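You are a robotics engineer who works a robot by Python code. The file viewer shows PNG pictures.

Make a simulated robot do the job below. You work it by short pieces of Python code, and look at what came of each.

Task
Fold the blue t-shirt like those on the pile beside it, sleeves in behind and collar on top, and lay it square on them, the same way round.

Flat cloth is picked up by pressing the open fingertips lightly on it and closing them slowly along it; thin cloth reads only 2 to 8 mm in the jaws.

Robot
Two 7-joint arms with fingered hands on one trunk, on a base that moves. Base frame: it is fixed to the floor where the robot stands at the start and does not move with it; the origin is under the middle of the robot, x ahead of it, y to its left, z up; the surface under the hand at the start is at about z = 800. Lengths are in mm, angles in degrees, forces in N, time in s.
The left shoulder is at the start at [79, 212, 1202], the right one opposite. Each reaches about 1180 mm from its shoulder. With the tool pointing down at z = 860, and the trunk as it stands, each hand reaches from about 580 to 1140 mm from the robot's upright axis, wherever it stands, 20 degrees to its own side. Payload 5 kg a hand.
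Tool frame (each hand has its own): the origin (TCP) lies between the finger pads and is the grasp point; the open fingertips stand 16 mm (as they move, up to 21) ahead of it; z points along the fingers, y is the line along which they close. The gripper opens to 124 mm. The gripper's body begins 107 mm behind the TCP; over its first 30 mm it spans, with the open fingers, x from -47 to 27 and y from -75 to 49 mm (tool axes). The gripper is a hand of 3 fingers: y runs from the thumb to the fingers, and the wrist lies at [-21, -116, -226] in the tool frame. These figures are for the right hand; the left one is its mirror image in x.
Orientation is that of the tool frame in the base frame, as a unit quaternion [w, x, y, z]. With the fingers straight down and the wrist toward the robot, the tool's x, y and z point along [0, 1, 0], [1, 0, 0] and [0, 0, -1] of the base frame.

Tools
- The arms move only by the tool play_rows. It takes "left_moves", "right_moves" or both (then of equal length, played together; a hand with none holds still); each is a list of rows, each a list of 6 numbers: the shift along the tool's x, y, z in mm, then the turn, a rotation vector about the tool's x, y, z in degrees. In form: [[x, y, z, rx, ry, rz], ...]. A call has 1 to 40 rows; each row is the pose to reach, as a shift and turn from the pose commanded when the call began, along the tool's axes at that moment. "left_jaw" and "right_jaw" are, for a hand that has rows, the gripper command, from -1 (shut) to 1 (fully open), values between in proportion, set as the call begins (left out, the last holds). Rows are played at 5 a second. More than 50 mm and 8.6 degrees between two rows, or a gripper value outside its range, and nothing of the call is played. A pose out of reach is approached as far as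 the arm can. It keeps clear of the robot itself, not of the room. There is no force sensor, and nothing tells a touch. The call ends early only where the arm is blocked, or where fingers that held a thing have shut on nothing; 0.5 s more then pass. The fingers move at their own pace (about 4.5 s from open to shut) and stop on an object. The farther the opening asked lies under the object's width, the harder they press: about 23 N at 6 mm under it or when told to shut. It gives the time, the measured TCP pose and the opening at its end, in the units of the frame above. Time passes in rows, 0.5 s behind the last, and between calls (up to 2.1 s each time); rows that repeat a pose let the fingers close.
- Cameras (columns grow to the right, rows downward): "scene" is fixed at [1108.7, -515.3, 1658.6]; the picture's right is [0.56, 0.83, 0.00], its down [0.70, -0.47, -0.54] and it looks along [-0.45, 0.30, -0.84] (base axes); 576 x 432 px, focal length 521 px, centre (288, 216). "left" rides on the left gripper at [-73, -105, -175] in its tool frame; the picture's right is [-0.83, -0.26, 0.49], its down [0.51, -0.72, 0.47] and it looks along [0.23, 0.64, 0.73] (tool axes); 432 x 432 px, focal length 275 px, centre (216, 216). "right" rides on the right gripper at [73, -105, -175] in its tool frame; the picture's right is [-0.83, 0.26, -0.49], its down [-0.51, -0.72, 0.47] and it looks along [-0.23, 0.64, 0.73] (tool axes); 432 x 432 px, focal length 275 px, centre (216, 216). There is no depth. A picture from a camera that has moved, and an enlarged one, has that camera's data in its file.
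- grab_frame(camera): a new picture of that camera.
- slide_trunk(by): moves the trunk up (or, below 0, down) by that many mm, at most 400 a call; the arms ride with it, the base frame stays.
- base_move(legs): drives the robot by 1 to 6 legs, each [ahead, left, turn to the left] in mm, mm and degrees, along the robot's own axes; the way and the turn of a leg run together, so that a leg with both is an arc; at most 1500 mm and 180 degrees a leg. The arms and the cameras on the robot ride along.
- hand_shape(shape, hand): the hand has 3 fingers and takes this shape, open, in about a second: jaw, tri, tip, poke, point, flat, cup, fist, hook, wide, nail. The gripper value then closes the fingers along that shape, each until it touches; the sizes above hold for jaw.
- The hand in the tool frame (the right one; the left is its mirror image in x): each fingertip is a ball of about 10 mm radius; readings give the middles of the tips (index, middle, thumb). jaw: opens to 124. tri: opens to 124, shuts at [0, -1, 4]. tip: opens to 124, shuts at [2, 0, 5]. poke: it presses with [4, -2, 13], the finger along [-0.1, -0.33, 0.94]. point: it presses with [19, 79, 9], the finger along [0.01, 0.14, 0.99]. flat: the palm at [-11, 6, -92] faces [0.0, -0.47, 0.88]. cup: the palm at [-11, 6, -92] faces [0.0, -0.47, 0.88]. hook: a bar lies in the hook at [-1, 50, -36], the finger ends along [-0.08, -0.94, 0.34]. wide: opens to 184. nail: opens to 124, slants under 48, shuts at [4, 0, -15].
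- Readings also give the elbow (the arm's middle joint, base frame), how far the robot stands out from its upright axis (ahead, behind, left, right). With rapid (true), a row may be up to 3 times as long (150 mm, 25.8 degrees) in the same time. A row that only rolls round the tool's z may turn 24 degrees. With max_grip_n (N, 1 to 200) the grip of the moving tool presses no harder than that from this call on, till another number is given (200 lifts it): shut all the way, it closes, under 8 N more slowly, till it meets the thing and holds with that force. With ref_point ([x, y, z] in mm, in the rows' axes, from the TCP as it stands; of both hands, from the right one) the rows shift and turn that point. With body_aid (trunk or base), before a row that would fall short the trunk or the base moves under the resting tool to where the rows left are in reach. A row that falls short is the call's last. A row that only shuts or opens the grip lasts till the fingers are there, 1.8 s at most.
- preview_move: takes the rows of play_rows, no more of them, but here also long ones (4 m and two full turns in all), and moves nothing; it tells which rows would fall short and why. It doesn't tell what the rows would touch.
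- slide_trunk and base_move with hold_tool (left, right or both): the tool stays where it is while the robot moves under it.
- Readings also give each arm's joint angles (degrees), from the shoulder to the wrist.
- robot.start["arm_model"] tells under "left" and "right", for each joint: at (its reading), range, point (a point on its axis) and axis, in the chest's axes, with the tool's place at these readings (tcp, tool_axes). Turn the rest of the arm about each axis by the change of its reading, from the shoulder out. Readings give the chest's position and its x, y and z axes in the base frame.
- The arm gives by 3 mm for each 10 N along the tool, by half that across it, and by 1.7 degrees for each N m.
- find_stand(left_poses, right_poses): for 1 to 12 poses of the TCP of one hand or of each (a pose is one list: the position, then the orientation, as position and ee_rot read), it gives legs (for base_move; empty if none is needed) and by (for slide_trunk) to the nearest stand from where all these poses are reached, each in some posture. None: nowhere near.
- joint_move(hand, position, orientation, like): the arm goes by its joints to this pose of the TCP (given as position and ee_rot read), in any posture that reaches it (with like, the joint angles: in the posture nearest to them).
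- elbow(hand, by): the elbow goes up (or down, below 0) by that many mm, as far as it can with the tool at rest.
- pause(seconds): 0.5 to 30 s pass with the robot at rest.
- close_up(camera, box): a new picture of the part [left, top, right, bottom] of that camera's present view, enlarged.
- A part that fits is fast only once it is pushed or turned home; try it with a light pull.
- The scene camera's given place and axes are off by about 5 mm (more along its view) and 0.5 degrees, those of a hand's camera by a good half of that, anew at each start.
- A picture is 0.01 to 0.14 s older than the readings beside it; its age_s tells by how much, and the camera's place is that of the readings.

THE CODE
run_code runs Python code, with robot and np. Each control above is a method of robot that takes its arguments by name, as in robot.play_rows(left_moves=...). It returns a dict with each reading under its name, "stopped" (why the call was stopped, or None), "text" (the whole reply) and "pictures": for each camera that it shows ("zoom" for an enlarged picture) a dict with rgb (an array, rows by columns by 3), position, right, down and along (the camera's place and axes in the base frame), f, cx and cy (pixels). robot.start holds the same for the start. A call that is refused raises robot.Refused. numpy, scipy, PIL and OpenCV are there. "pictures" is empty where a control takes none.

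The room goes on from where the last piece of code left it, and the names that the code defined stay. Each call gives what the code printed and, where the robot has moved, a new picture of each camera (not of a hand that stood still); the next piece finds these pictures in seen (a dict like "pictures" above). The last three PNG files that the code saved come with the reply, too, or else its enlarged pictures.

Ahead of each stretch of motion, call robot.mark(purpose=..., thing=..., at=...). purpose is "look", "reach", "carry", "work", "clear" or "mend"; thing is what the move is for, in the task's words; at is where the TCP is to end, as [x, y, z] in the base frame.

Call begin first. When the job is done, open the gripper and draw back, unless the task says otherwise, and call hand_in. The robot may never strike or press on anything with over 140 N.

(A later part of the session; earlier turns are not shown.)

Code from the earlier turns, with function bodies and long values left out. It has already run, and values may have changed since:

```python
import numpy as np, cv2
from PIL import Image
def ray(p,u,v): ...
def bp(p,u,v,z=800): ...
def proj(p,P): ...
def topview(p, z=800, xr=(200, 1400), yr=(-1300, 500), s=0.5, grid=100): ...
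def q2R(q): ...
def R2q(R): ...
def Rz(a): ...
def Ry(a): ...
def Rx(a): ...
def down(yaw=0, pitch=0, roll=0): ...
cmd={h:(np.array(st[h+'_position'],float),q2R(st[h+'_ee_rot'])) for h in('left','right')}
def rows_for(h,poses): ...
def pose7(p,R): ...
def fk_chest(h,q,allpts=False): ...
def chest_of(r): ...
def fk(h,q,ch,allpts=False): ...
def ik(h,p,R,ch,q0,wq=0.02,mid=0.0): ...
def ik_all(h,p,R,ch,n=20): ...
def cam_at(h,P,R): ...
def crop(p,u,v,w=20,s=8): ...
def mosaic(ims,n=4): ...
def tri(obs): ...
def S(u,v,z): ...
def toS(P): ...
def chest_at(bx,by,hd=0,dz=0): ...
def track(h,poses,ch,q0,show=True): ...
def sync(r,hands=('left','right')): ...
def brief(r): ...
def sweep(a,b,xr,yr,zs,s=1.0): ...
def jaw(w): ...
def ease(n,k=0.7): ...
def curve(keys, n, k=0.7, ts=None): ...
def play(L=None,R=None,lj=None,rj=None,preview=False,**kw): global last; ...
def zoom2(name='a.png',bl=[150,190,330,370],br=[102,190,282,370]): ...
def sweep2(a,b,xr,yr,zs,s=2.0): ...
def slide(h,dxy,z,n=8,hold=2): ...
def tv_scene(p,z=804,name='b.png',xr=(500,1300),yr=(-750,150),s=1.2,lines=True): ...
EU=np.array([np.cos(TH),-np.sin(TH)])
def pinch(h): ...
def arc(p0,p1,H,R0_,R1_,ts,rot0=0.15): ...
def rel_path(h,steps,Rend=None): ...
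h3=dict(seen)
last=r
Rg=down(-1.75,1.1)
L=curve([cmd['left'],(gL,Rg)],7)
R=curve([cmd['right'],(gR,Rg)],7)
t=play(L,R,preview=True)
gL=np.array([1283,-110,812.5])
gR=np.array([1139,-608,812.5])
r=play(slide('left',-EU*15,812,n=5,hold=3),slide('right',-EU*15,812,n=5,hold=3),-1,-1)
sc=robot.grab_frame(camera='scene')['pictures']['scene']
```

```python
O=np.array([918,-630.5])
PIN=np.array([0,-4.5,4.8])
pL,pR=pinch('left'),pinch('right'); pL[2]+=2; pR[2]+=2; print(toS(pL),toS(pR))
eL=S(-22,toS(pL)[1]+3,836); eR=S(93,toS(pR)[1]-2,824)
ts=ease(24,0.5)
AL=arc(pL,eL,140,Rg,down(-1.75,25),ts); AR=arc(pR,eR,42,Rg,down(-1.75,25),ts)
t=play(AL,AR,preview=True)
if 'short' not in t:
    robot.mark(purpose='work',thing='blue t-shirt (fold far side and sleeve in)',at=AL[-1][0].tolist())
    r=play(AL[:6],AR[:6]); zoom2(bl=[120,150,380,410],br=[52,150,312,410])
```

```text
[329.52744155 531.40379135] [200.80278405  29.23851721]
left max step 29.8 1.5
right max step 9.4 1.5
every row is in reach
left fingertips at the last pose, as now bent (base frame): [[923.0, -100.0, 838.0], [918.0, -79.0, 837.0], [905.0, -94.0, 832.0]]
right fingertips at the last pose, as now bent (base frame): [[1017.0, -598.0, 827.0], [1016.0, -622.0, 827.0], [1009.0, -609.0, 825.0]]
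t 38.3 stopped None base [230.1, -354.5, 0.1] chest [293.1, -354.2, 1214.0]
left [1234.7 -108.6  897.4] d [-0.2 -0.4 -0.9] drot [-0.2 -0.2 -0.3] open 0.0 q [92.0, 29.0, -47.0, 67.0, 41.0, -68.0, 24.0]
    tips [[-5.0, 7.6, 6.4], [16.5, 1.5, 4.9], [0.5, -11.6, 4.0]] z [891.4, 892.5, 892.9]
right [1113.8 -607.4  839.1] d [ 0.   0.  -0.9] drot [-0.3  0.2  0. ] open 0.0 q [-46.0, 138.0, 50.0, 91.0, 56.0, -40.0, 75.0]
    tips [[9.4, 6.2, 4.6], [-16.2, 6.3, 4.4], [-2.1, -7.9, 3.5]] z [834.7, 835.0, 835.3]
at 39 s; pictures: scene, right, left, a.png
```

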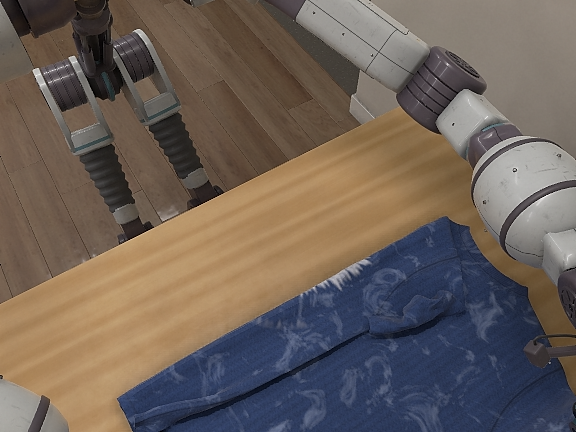

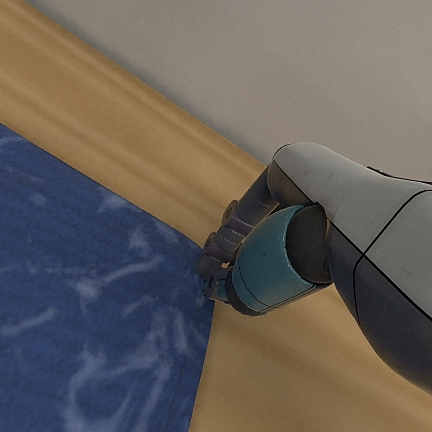

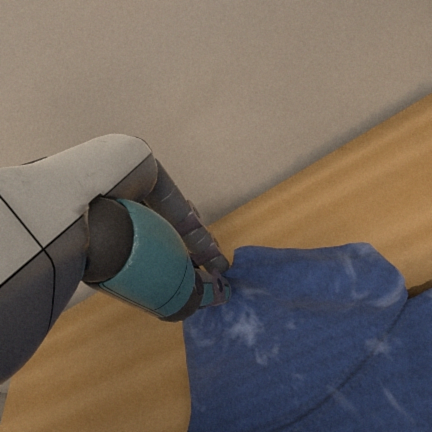

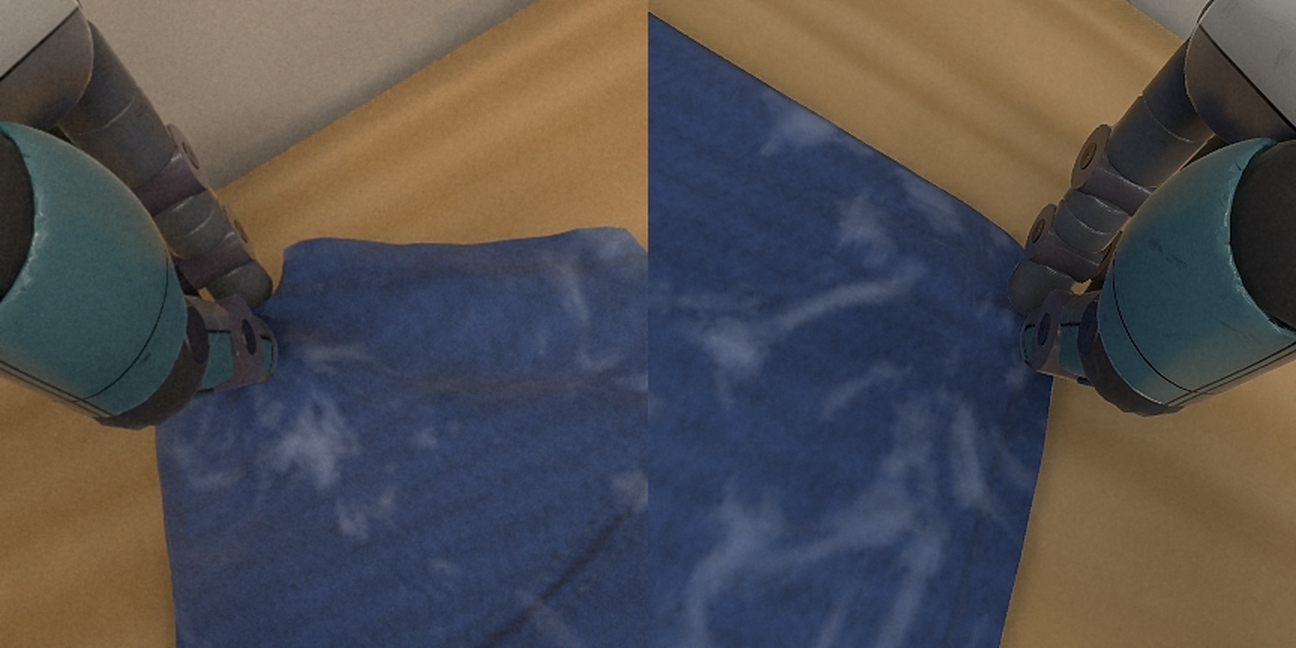

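```python
r=play(AL[6:19],AR[6:19])
h5={k:robot.grab_frame(camera=k)['pictures'][k] for k in('left','right','scene')}
def lines_on(im,xr,yr,s,us=(-134,0,141)):
    def px(P): return (int(round((yr[1]-P[1])*s)),int(round((xr[1]-P[0])*s)))
    for u in us: cv2.line(im,px(S(u,-30,0)),px(S(u,730,0)),(255,80,80) if u else (80,255,80),1)
    return im
def tv(p,z,xr,yr,s=1.5,us=(-134,0,141)): return lines_on(topview(p,z,xr,yr,s,50),xr,yr,s,us)
Image.fromarray(np.hstack([tv(h5['left'],808,(750,1200),(-350,120)),tv(h5['right'],808,(750,1200),(-700,-250))])).save('b.png')
tv_scene(h5['scene'],z=808,name='c.png')
```

```text
t 42.4 stopped None base [230.1, -354.5, 0.1] chest [292.9, -354.2, 1212.5]
left [934.8 -96.5 905.8] d [-0.7  0.1 -0.5] drot [-0.1 -0.2  0.2] open 0.0 q [62.0, 61.0, -40.0, 129.0, 21.0, -66.0, 58.0]
    tips [[-5.0, 7.6, 6.4], [15.5, 1.2, 5.6], [0.5, -11.6, 4.0]] z [902.5, 901.0, 897.9]
right [1020.8 -606.4  849.5] d [ 0.2 -0.1  0.5] drot [ 0.   0.1 -0.1] open 0.0 q [-51.0, 125.0, 55.0, 115.0, 14.0, -53.0, 102.0]
    tips [[9.4, 6.2, 4.6], [-15.9, 5.9, 4.3], [-1.6, -8.5, 2.9]] z [847.4, 847.5, 843.8]
at 43 s; pictures: scene, right, left, b.png, c.png
```

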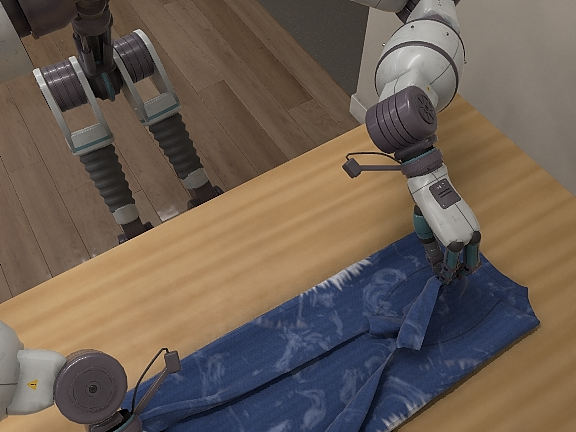

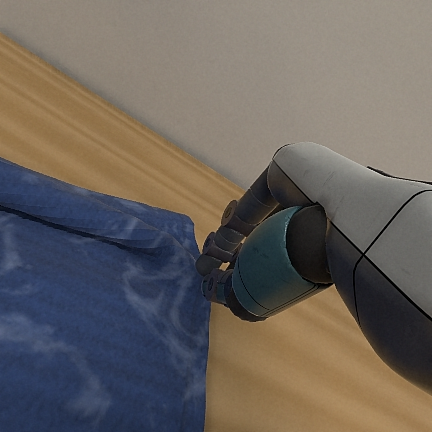

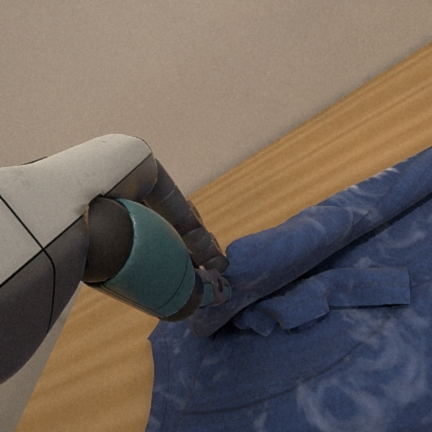

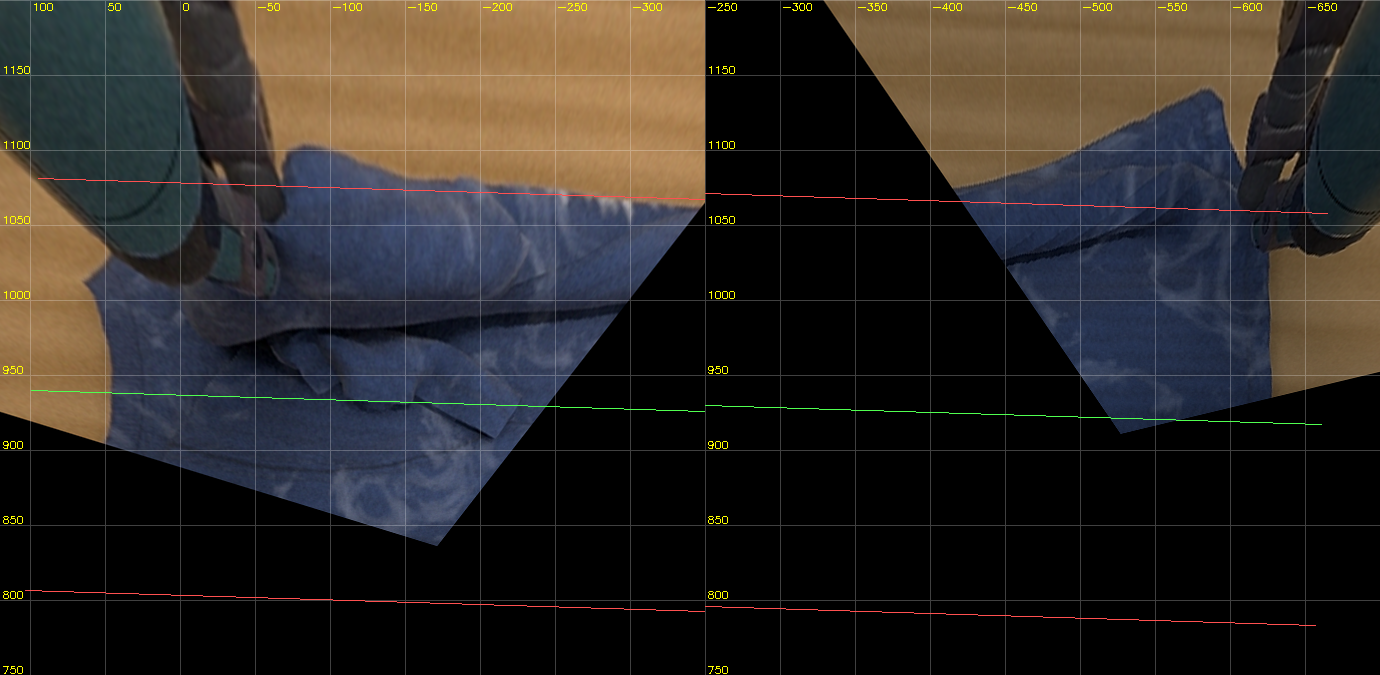

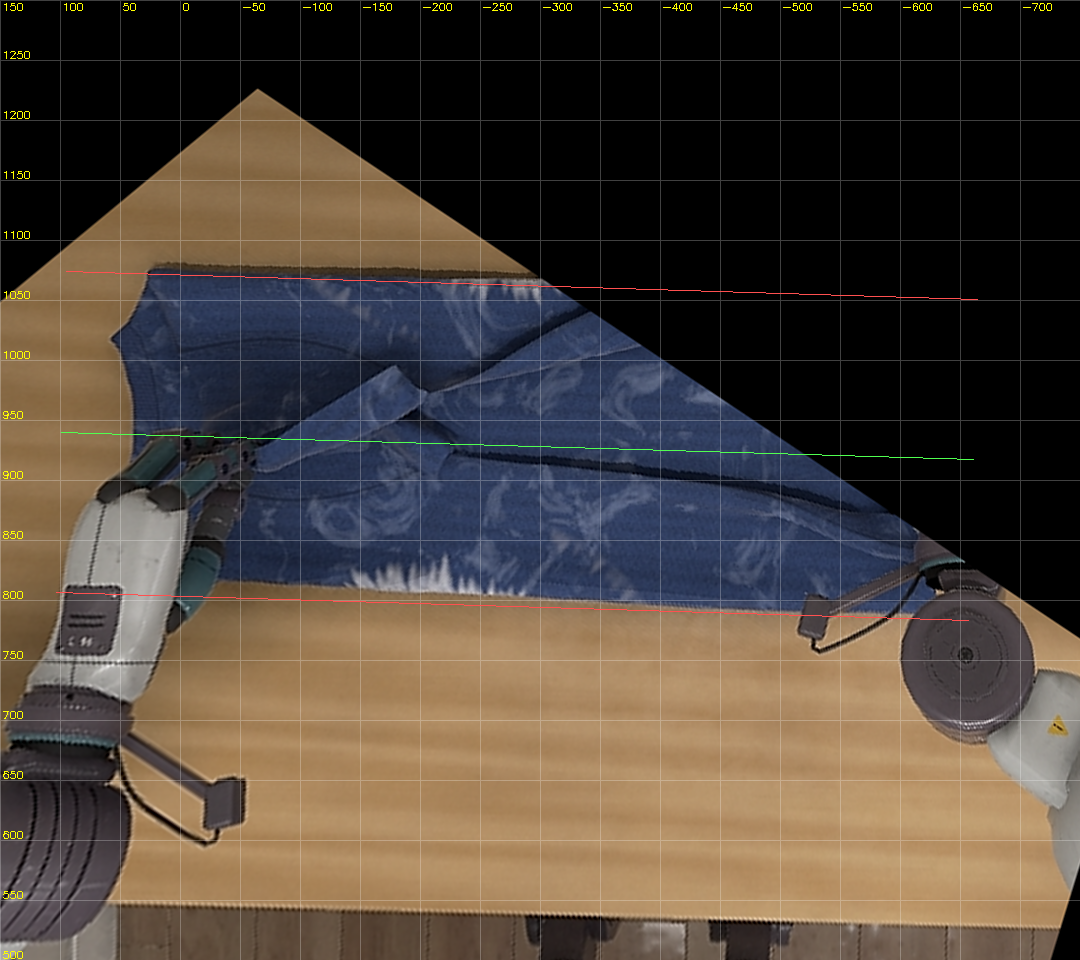

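```python
z=robot.close_up(camera='right',box=[60,150,280,370])['pictures']['zoom']
z2=robot.close_up(camera='right',box=[150,200,260,310])['pictures']['zoom']
Image.fromarray(np.hstack([z['rgb'],z2['rgb']])).resize((1728,864),Image.LANCZOS).save('a.png')
z=robot.close_up(camera='scene',box=[280,250,520,430])['pictures']['zoom']
Image.fromarray(z['rgb']).resize((1152,864),Image.LANCZOS).save('b.png')
```

```text
at 43 s; pictures: a.png, b.png
```

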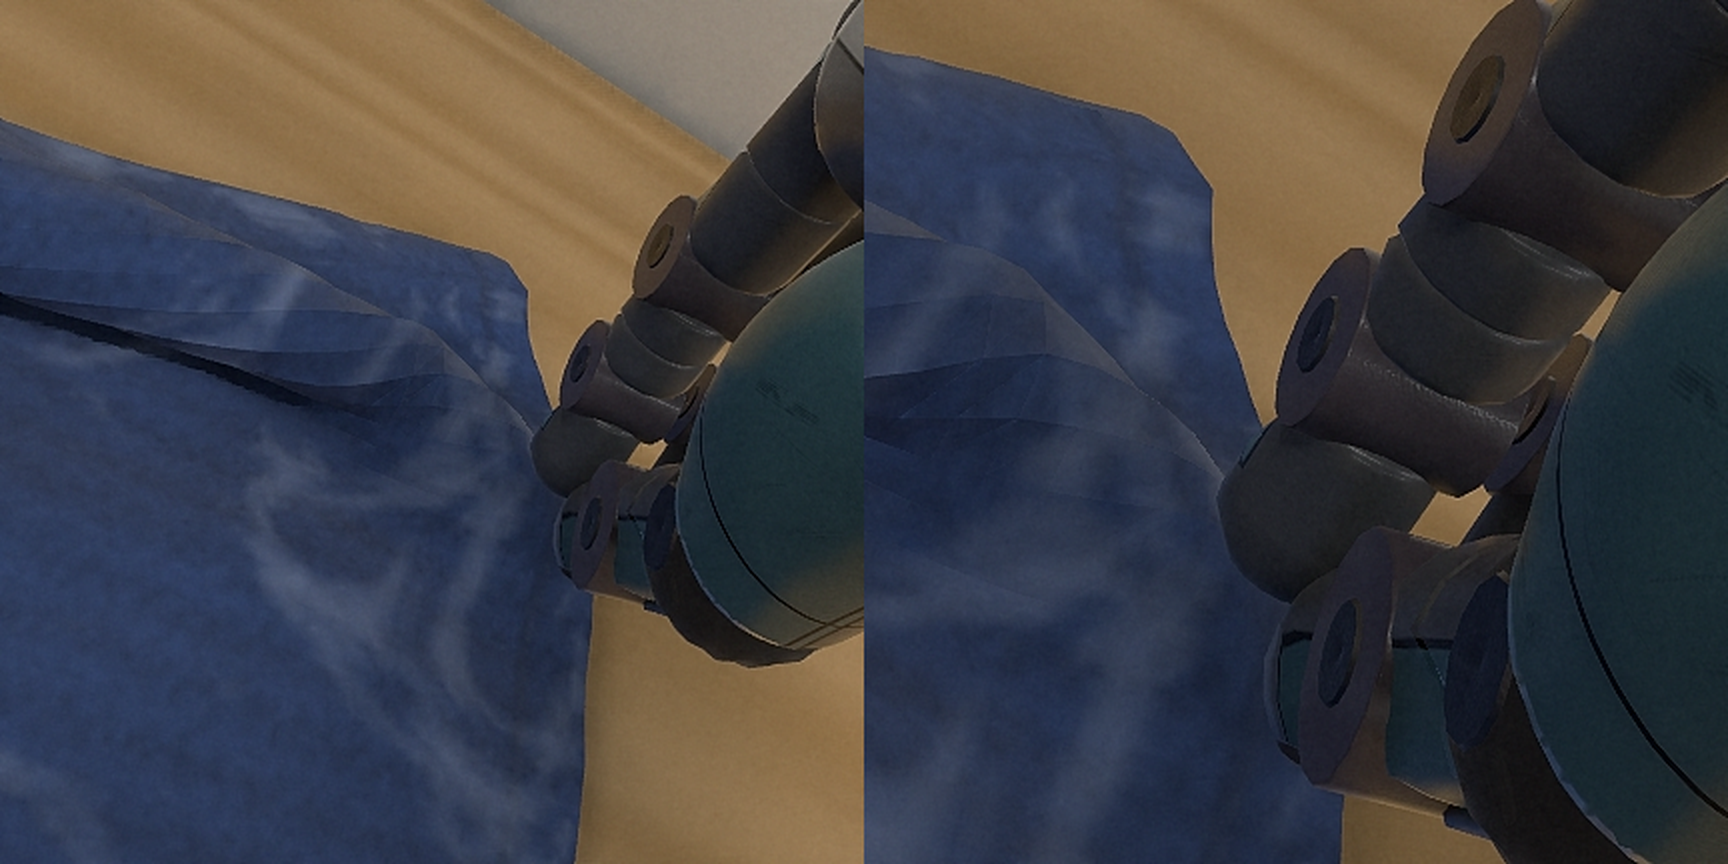

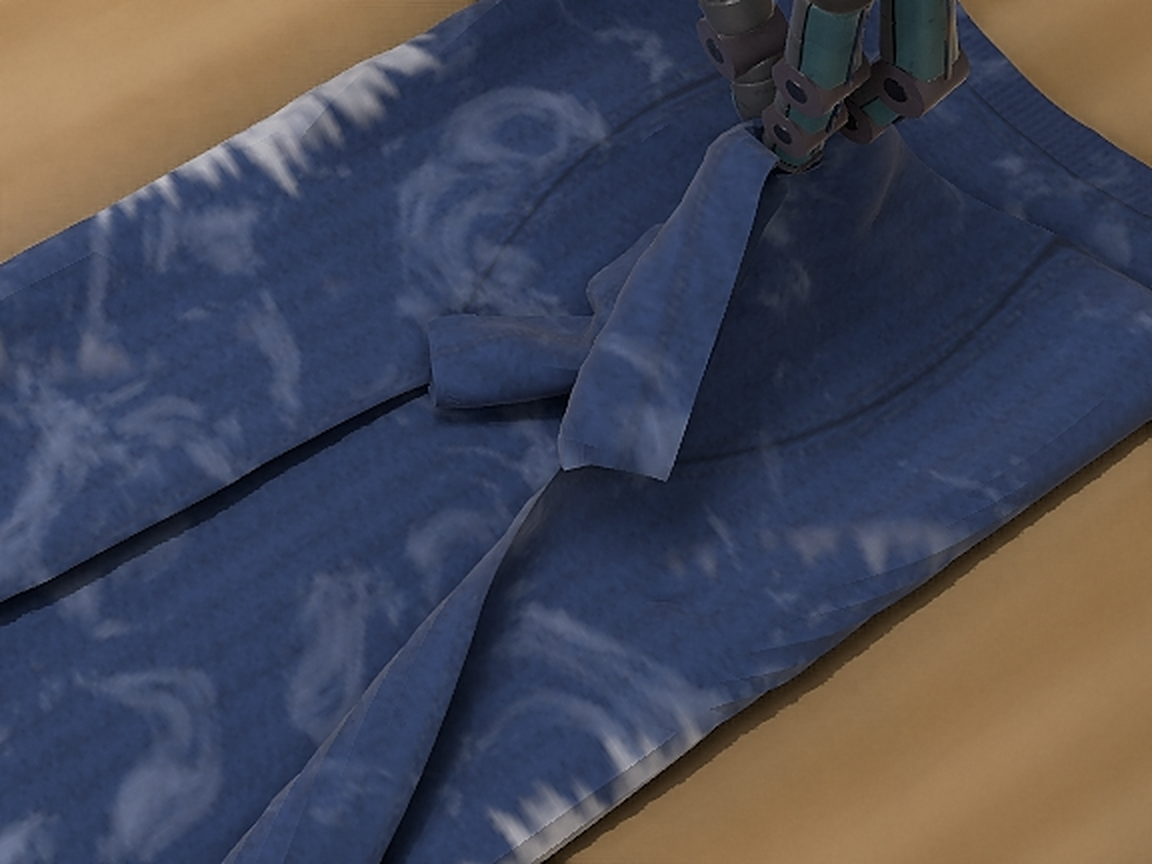

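```python
gR=np.array([1105,-577,852.])
robot.mark(purpose='mend',thing='blue t-shirt (far hem corner that slipped)',at=[1105,-577,812])
R=curve([cmd['right'],((1060,-592,866),down(-1.75,9)),(gR,Rg)],8)
r=play(None,R,None,jaw(46))
h6=robot.grab_frame(camera='right')['pictures']['right']
z=robot.close_up(camera='right',box=[60,170,290,400])['pictures']['zoom']
Image.fromarray(z['rgb']).resize((864,864),Image.LANCZOS).save('a.png')
Image.fromarray(np.hstack([tv(h6,806,(950,1200),(-680,-380),2.5),tv(h5['right'],806,(950,1200),(-680,-380),2.5)])).save('b.png')
```

```text
t 45.2 stopped None base [230.1, -354.5, 0.1] chest [293.0, -354.1, 1212.4]
left [935.1 -96.3 905.3] d [-0.4  0.3 -1. ] drot [-0.1  0.   0.2] open 0.0 q [62.0, 61.0, -40.0, 129.0, 21.0, -67.0, 58.0]
    tips [[-5.0, 7.6, 6.4], [15.5, 1.2, 5.6], [0.5, -11.6, 4.0]] z [902.0, 900.4, 897.5]
right [1104.4 -576.7  852.5] d [-0.6  0.3  0.5] drot [-0.2  0.   0. ] open 45.5 q [-44.0, 140.0, 50.0, 93.0, 59.0, -42.0, 76.0]
    tips [[9.0, 32.3, 5.3], [-15.9, 32.3, 4.1], [-0.6, -33.8, 4.0]] z [847.8, 849.1, 847.9]
at 45 s; pictures: scene, right, a.png, b.png
```

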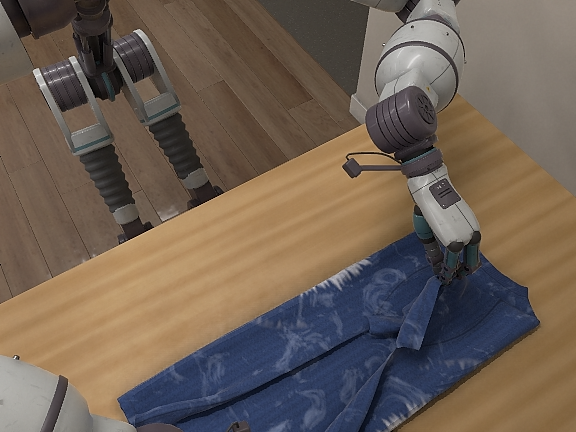

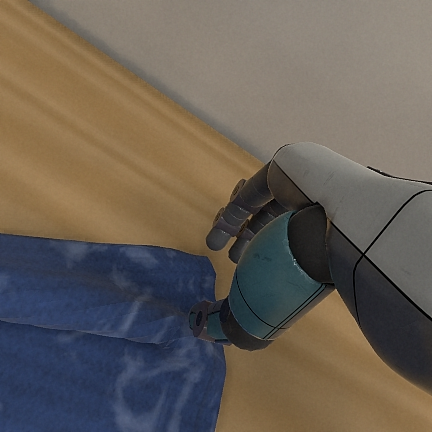

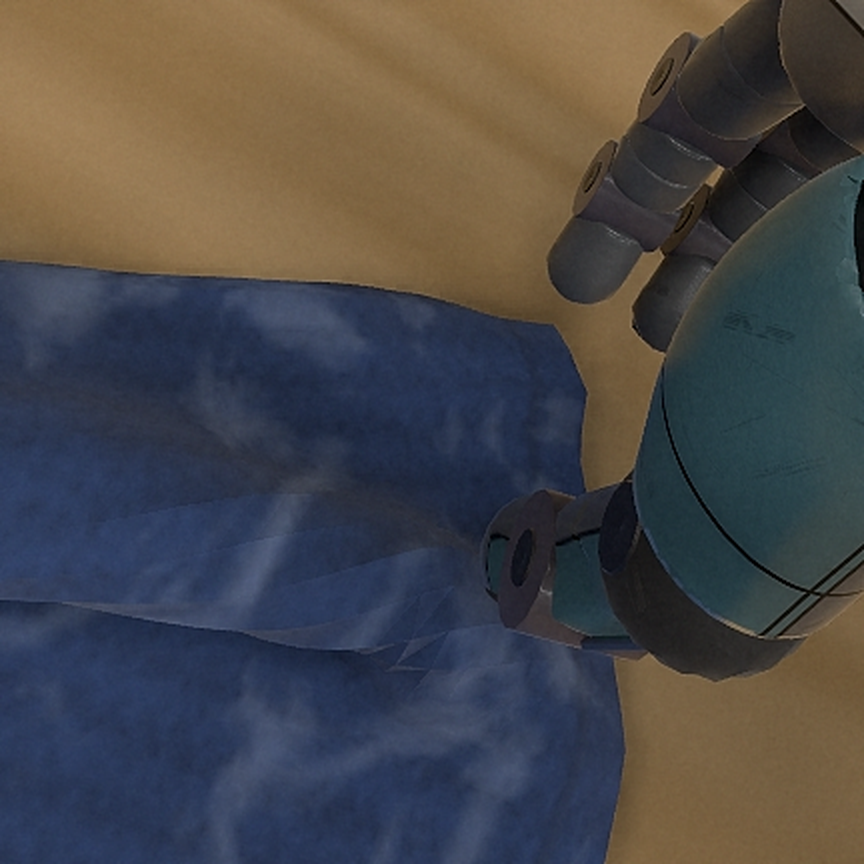

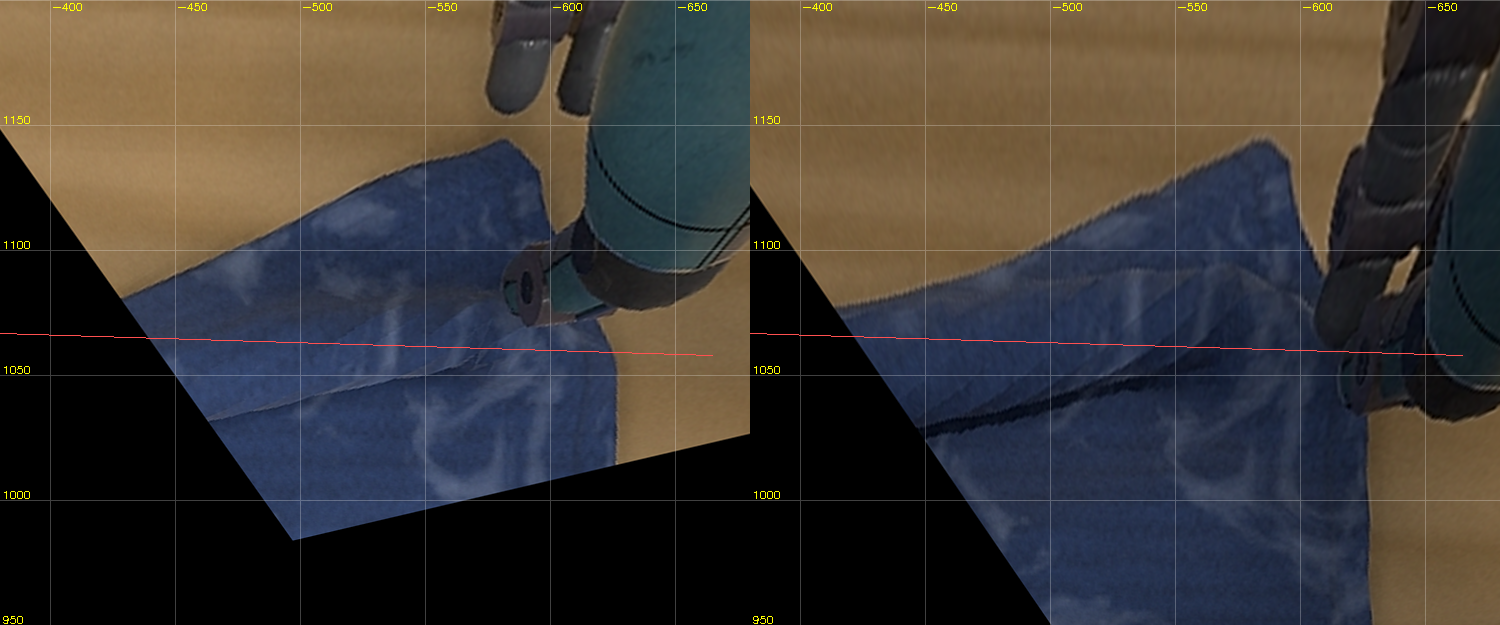

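```python
a=np.array([np.cos(np.radians(20)),np.sin(np.radians(20))])
gR=np.array([1100,-577,812.3]); Rg2=down(20,1.1)
r=play(None,curve([cmd['right'],(gR,Rg2)],7,k=1))
za=robot.close_up(camera='right',box=[102,190,282,370])['pictures']['zoom']
r=play(None,slide('right',-a*17,812,n=6,hold=3),None,-1)
zb=robot.close_up(camera='right',box=[102,190,282,370])['pictures']['zoom']
Image.fromarray(np.hstack([za['rgb'],zb['rgb']])).resize((1296,648),Image.LANCZOS).save('a.png')
```

```text
t 47.2 stopped None base [230.1, -354.5, 0.1] chest [292.4, -354.2, 1212.3]
left [934.6 -96.3 905.4] d [-0.9  0.3 -0.9] drot [-0.  -0.1  0.2] open 0.0 q [62.0, 61.0, -40.0, 129.0, 21.0, -66.0, 58.0]
    tips [[-5.0, 7.6, 6.4], [15.5, 1.2, 5.6], [0.5, -11.6, 4.0]] z [902.1, 900.6, 897.6]
right [1099.8 -576.9  814.6] d [-0.2  0.1  2.3] drot [-0.1 -0.1  0. ] open 45.9 q [-46.0, 140.0, 46.0, 89.0, 71.0, -24.0, 47.0]
    tips [[9.0, 32.3, 5.3], [-15.9, 32.3, 4.1], [0.3, -34.5, 2.4]] z [810.0, 811.2, 811.5]
t 49.7 stopped None base [230.1, -354.5, 0.1] chest [292.1, -353.8, 1212.2]
left [934.6 -96.2 905.7] d [-0.9  0.4 -0.6] drot [-0.  -0.1  0.2] open 0.0 q [62.0, 61.0, -40.0, 129.0, 21.0, -67.0, 58.0]
    tips [[-5.0, 7.6, 6.4], [15.5, 1.2, 5.6], [0.5, -11.6, 4.0]] z [902.4, 900.9, 897.9]
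right [1084.2 -582.6  815.3] d [0.2 0.2 3.3] drot [ 0.  -0.2  0.1] open 0.0 q [-45.0, 138.0, 46.0, 92.0, 68.0, -24.0, 49.0]
    tips [[9.0, 8.2, 5.3], [-16.2, 5.8, 5.0], [-0.6, -14.2, 4.6]] z [810.2, 810.5, 810.4]
at 50 s; pictures: scene, right, a.png
```

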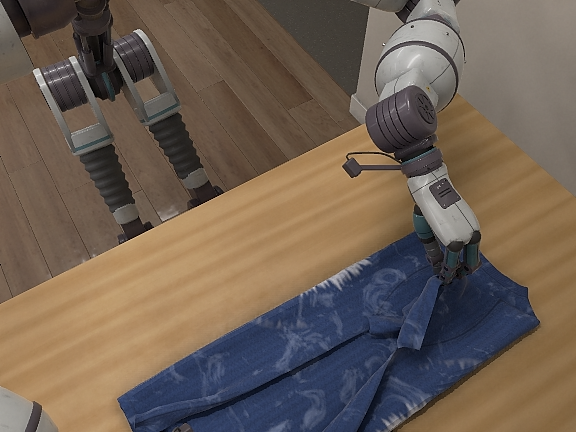

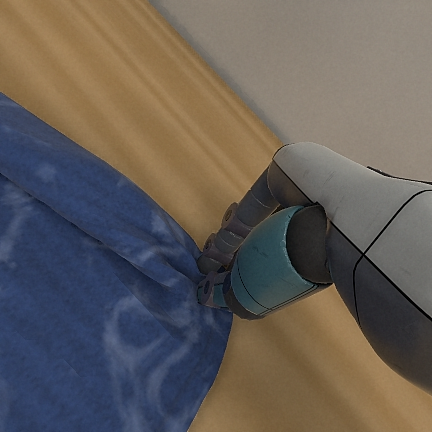

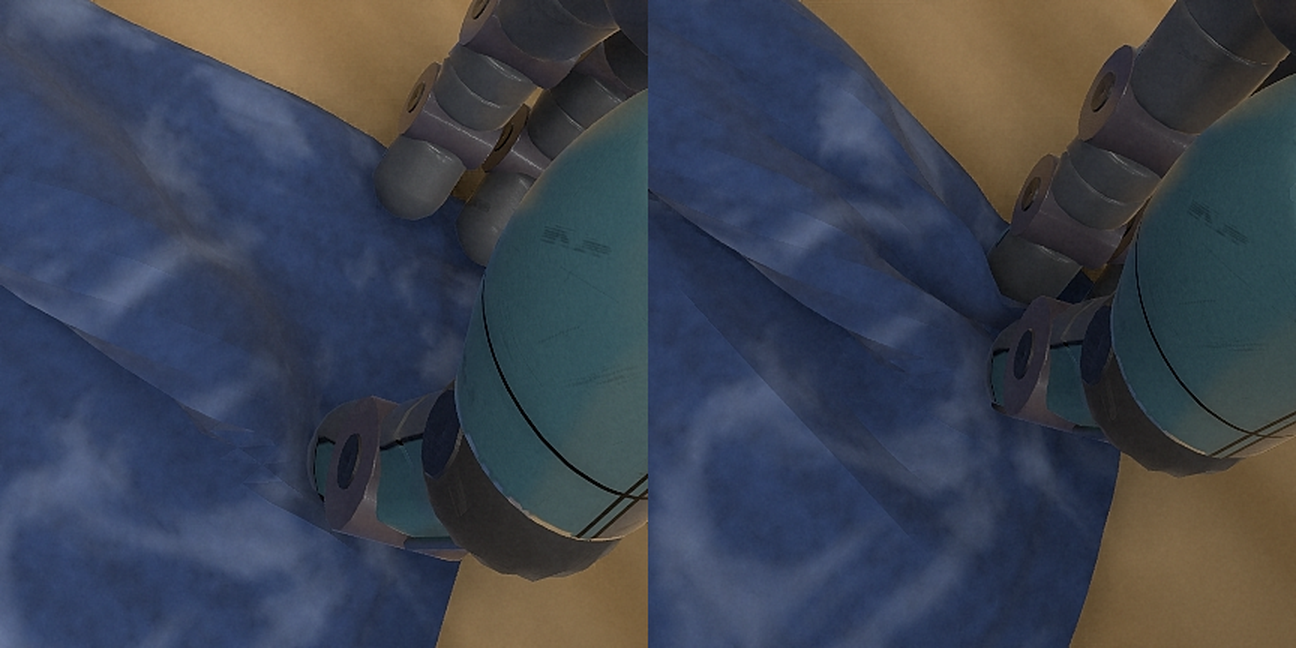

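```python
pR=pinch('right'); pR[2]+=3; print(toS(pR))
eR=S(98,27,826)
AR2=arc(pR,eR,36,Rg2,down(-1.75,22),ease(12,0.4),rot0=0.0)
L=curve([cmd['left'],AL[21],AL[23]],12)
robot.mark(purpose='work',thing='blue t-shirt (fold far side and sleeve in)',at=AR2[-1][0].tolist())
t=play(L,AR2,preview=True)
if 'short' not in t:
    r=play(L,AR2)
    h7={k:robot.grab_frame(camera=k)['pictures'][k] for k in('left','right','scene')}
    Image.fromarray(np.hstack([tv(h7['left'],808,(750,1200),(-350,120)),tv(h7['right'],808,(750,1200),(-700,-250))])).save('b.png')
    tv_scene(h7['scene'],z=808,name='c.png'); zoom2(bl=[120,150,380,410],br=[52,150,312,410])
```

```text
[160.39825563  51.10052493]
left max step 7.8 0.5
right max step 11.9 3.1
every row is in reach
left fingertips at the last pose, as now bent (base frame): [[923.0, -100.0, 838.0], [918.0, -79.0, 837.0], [905.0, -94.0, 832.0]]
right fingertips at the last pose, as now bent (base frame): [[1027.0, -597.0, 829.0], [1024.0, -623.0, 829.0], [1009.0, -606.0, 823.0]]
t 53.1 stopped None base [230.1, -354.5, 0.1] chest [293.1, -354.3, 1209.9]
left [914.2 -95.2 841.7] d [-0.2  0.5 -0.6] drot [ 0.1 -0.1 -0. ] open 0.0 q [52.0, 62.0, -41.0, 130.0, 6.0, -59.0, 65.0]
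    tips [[-5.0, 7.6, 6.4], [15.5, 1.2, 5.6], [0.5, -11.6, 4.0]] z [839.1, 837.2, 833.2]
right [1018.3 -606.9  832.7] d [-0.9 -0.3  0.6] drot [-0.2  0.1  0.1] open 0.0 q [-52.0, 125.0, 53.0, 115.0, 10.0, -54.0, 106.0]
    tips [[11.2, 2.8, 4.9], [-15.2, 3.8, 5.0], [-1.7, -13.3, 5.5]] z [829.2, 829.5, 822.6]
at 54 s; pictures: scene, right, left, b.png, c.png, a.png
```

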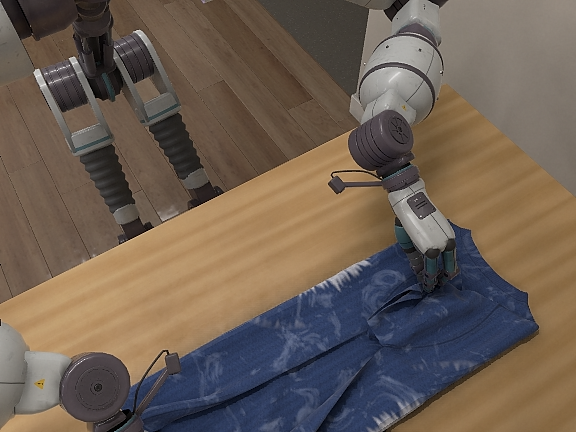

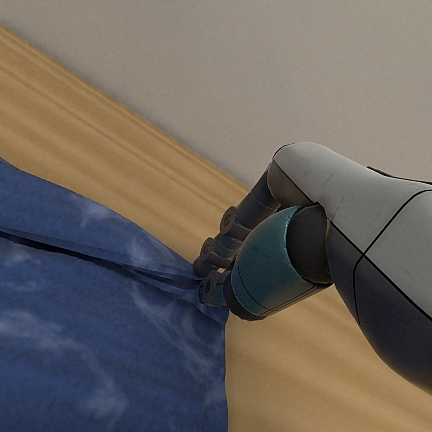

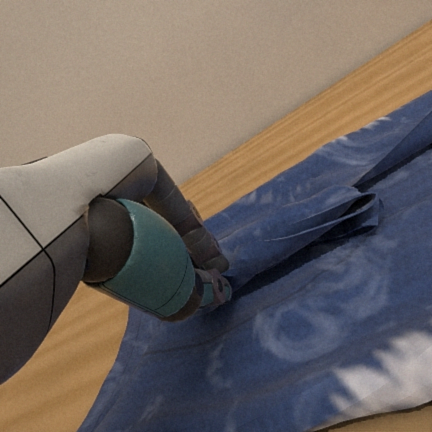

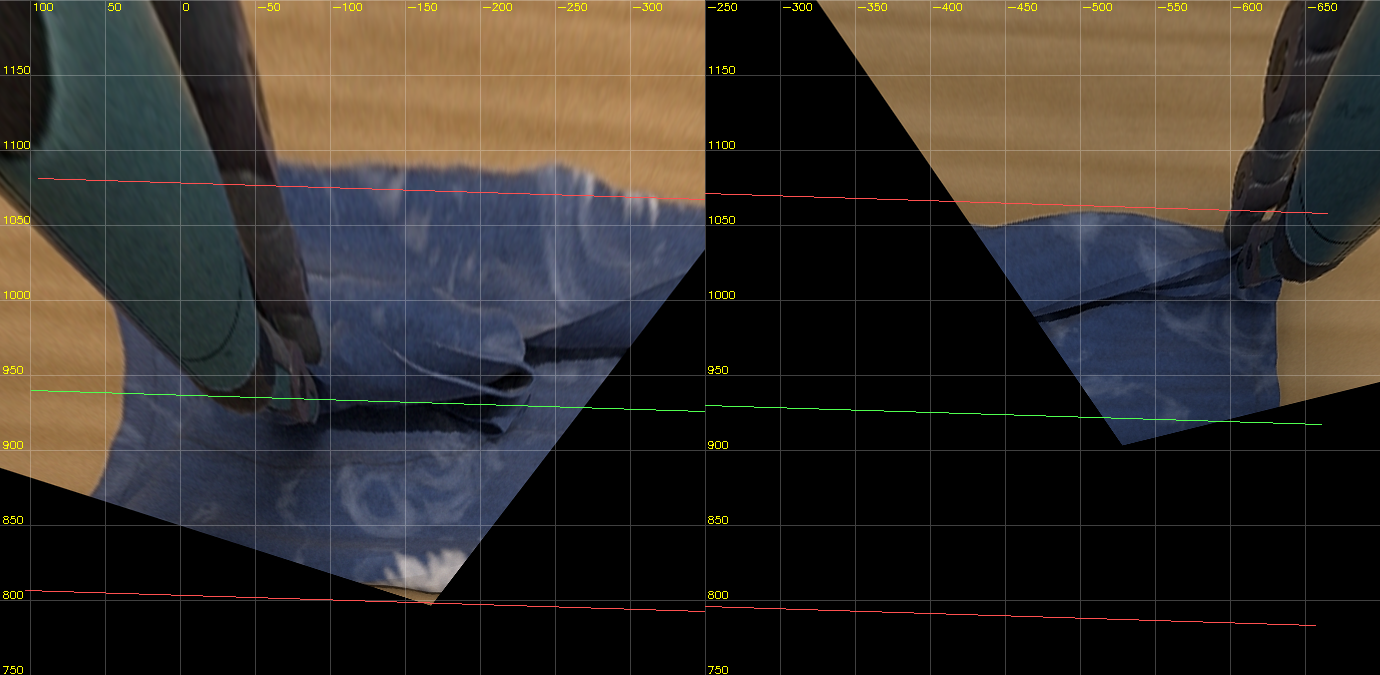

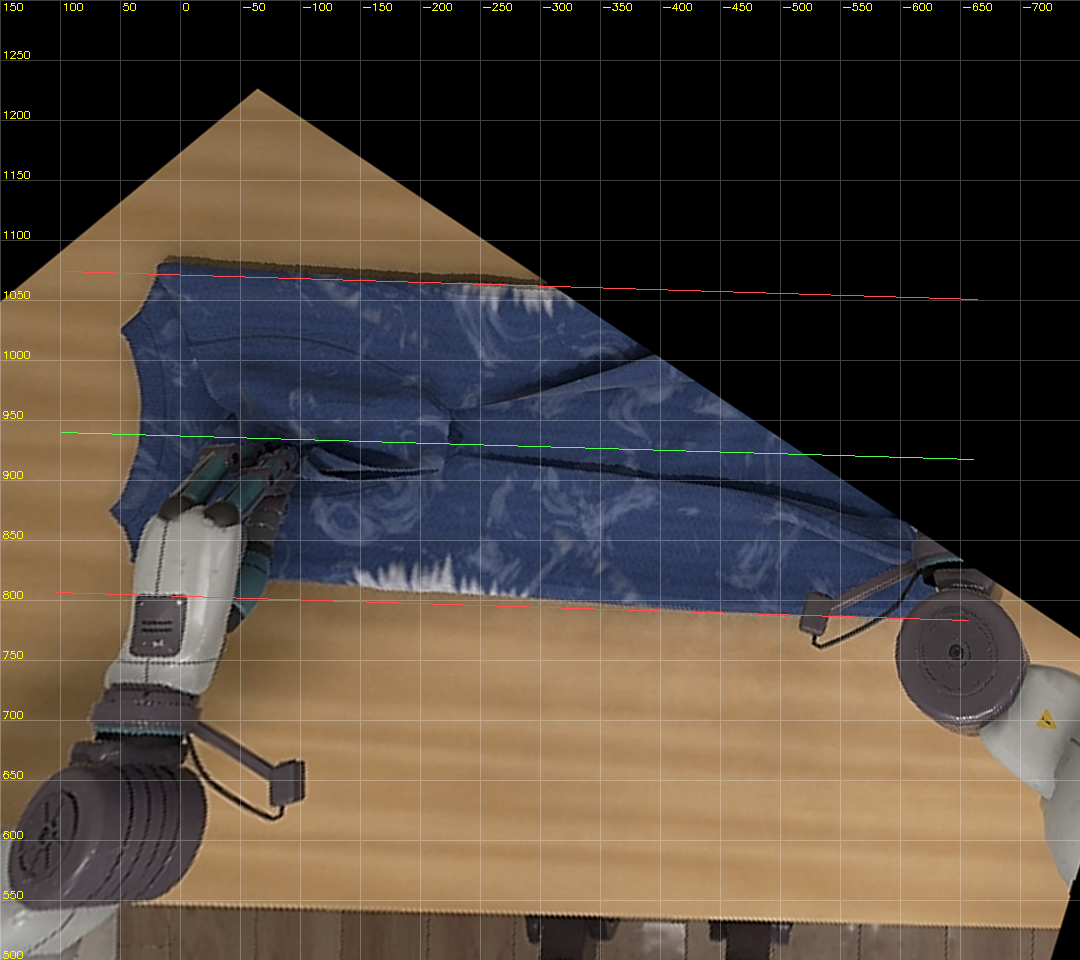

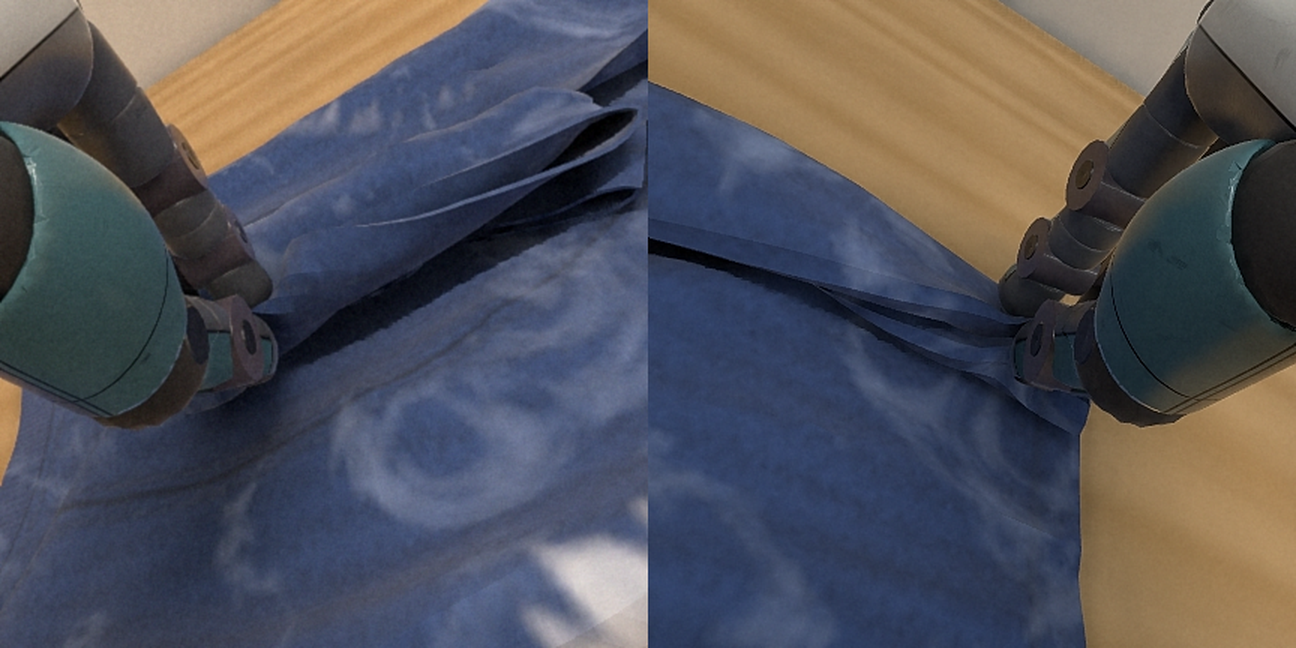

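```python
stepsL=[(-1,0,1),(-3,0,2),(-6,0,4),(-9,0,6),(-13,0,8),(-18,0,11),(-25,0,17),(-33,0,28),(-42,0,46),(-50,0,70),(-56,0,92),(-59,0,104)]
stepsR=[(-1,0,0.5),(-3,0,1),(-6,0,1.5),(-10,0,2),(-15,0,3),(-22,0,4),(-31,0,7),(-41,0,15),(-51,0,35),(-58,0,65),(-62,0,95),(-64,0,112)]
L=rel_path('left',stepsL,down(-1.75,0)); R=rel_path('right',stepsR,down(-1.75,0))
robot.mark(purpose='clear',thing='blue t-shirt (far flap)',at=L[-1][0].tolist())
t=play(L,R,preview=True)
if 'short' not in t:
    r=play(L,R,jaw(46),jaw(46))
    h8={k:robot.grab_frame(camera=k)['pictures'][k] for k in('left','right','scene')}
    Image.fromarray(np.hstack([tv(h8['left'],808,(750,1200),(-350,120)),tv(h8['right'],808,(750,1200),(-700,-250))])).save('b.png')
    tv_scene(h8['scene'],z=808,name='c.png'); zoom2(bl=[150,100,432,382],br=[0,130,282,412])
```

```text
left max step 25.3 2.1
right max step 30.8 1.8
every row is in reach
left fingertips at the last pose, as now bent (base frame): [[862.0, -98.0, 939.0], [857.0, -77.0, 940.0], [843.0, -92.0, 941.0]]
right fingertips at the last pose, as now bent (base frame): [[958.0, -594.0, 939.0], [958.0, -620.0, 939.0], [942.0, -605.0, 939.0]]
t 56.5 stopped None base [230.1, -354.5, 0.1] chest [292.9, -354.6, 1212.3]
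left [855.2 -93.2 945. ] d [-0.2  0.7 -1.3] drot [ 0.1 -0.2 -0.2] open 45.7 q [71.0, 63.0, -38.0, 133.0, 48.0, -86.0, 53.0]
    tips [[-9.3, 33.3, 4.4], [14.6, 31.5, 5.3], [-0.1, -33.5, 3.5]] z [940.7, 939.9, 941.4]
right [ 955.2 -604.5  944.1] d [ 0.   0.1 -0. ] drot [ 0.1 -0.1  0.1] open 47.0 q [-30.0, 125.0, 48.0, 119.0, 58.0, -53.0, 78.0]
    tips [[7.9, 33.3, 5.2], [-15.9, 32.7, 5.4], [0.4, -34.4, 3.6]] z [939.0, 938.7, 940.5]
at 57 s; pictures: scene, right, left, b.png, c.png, a.png
```

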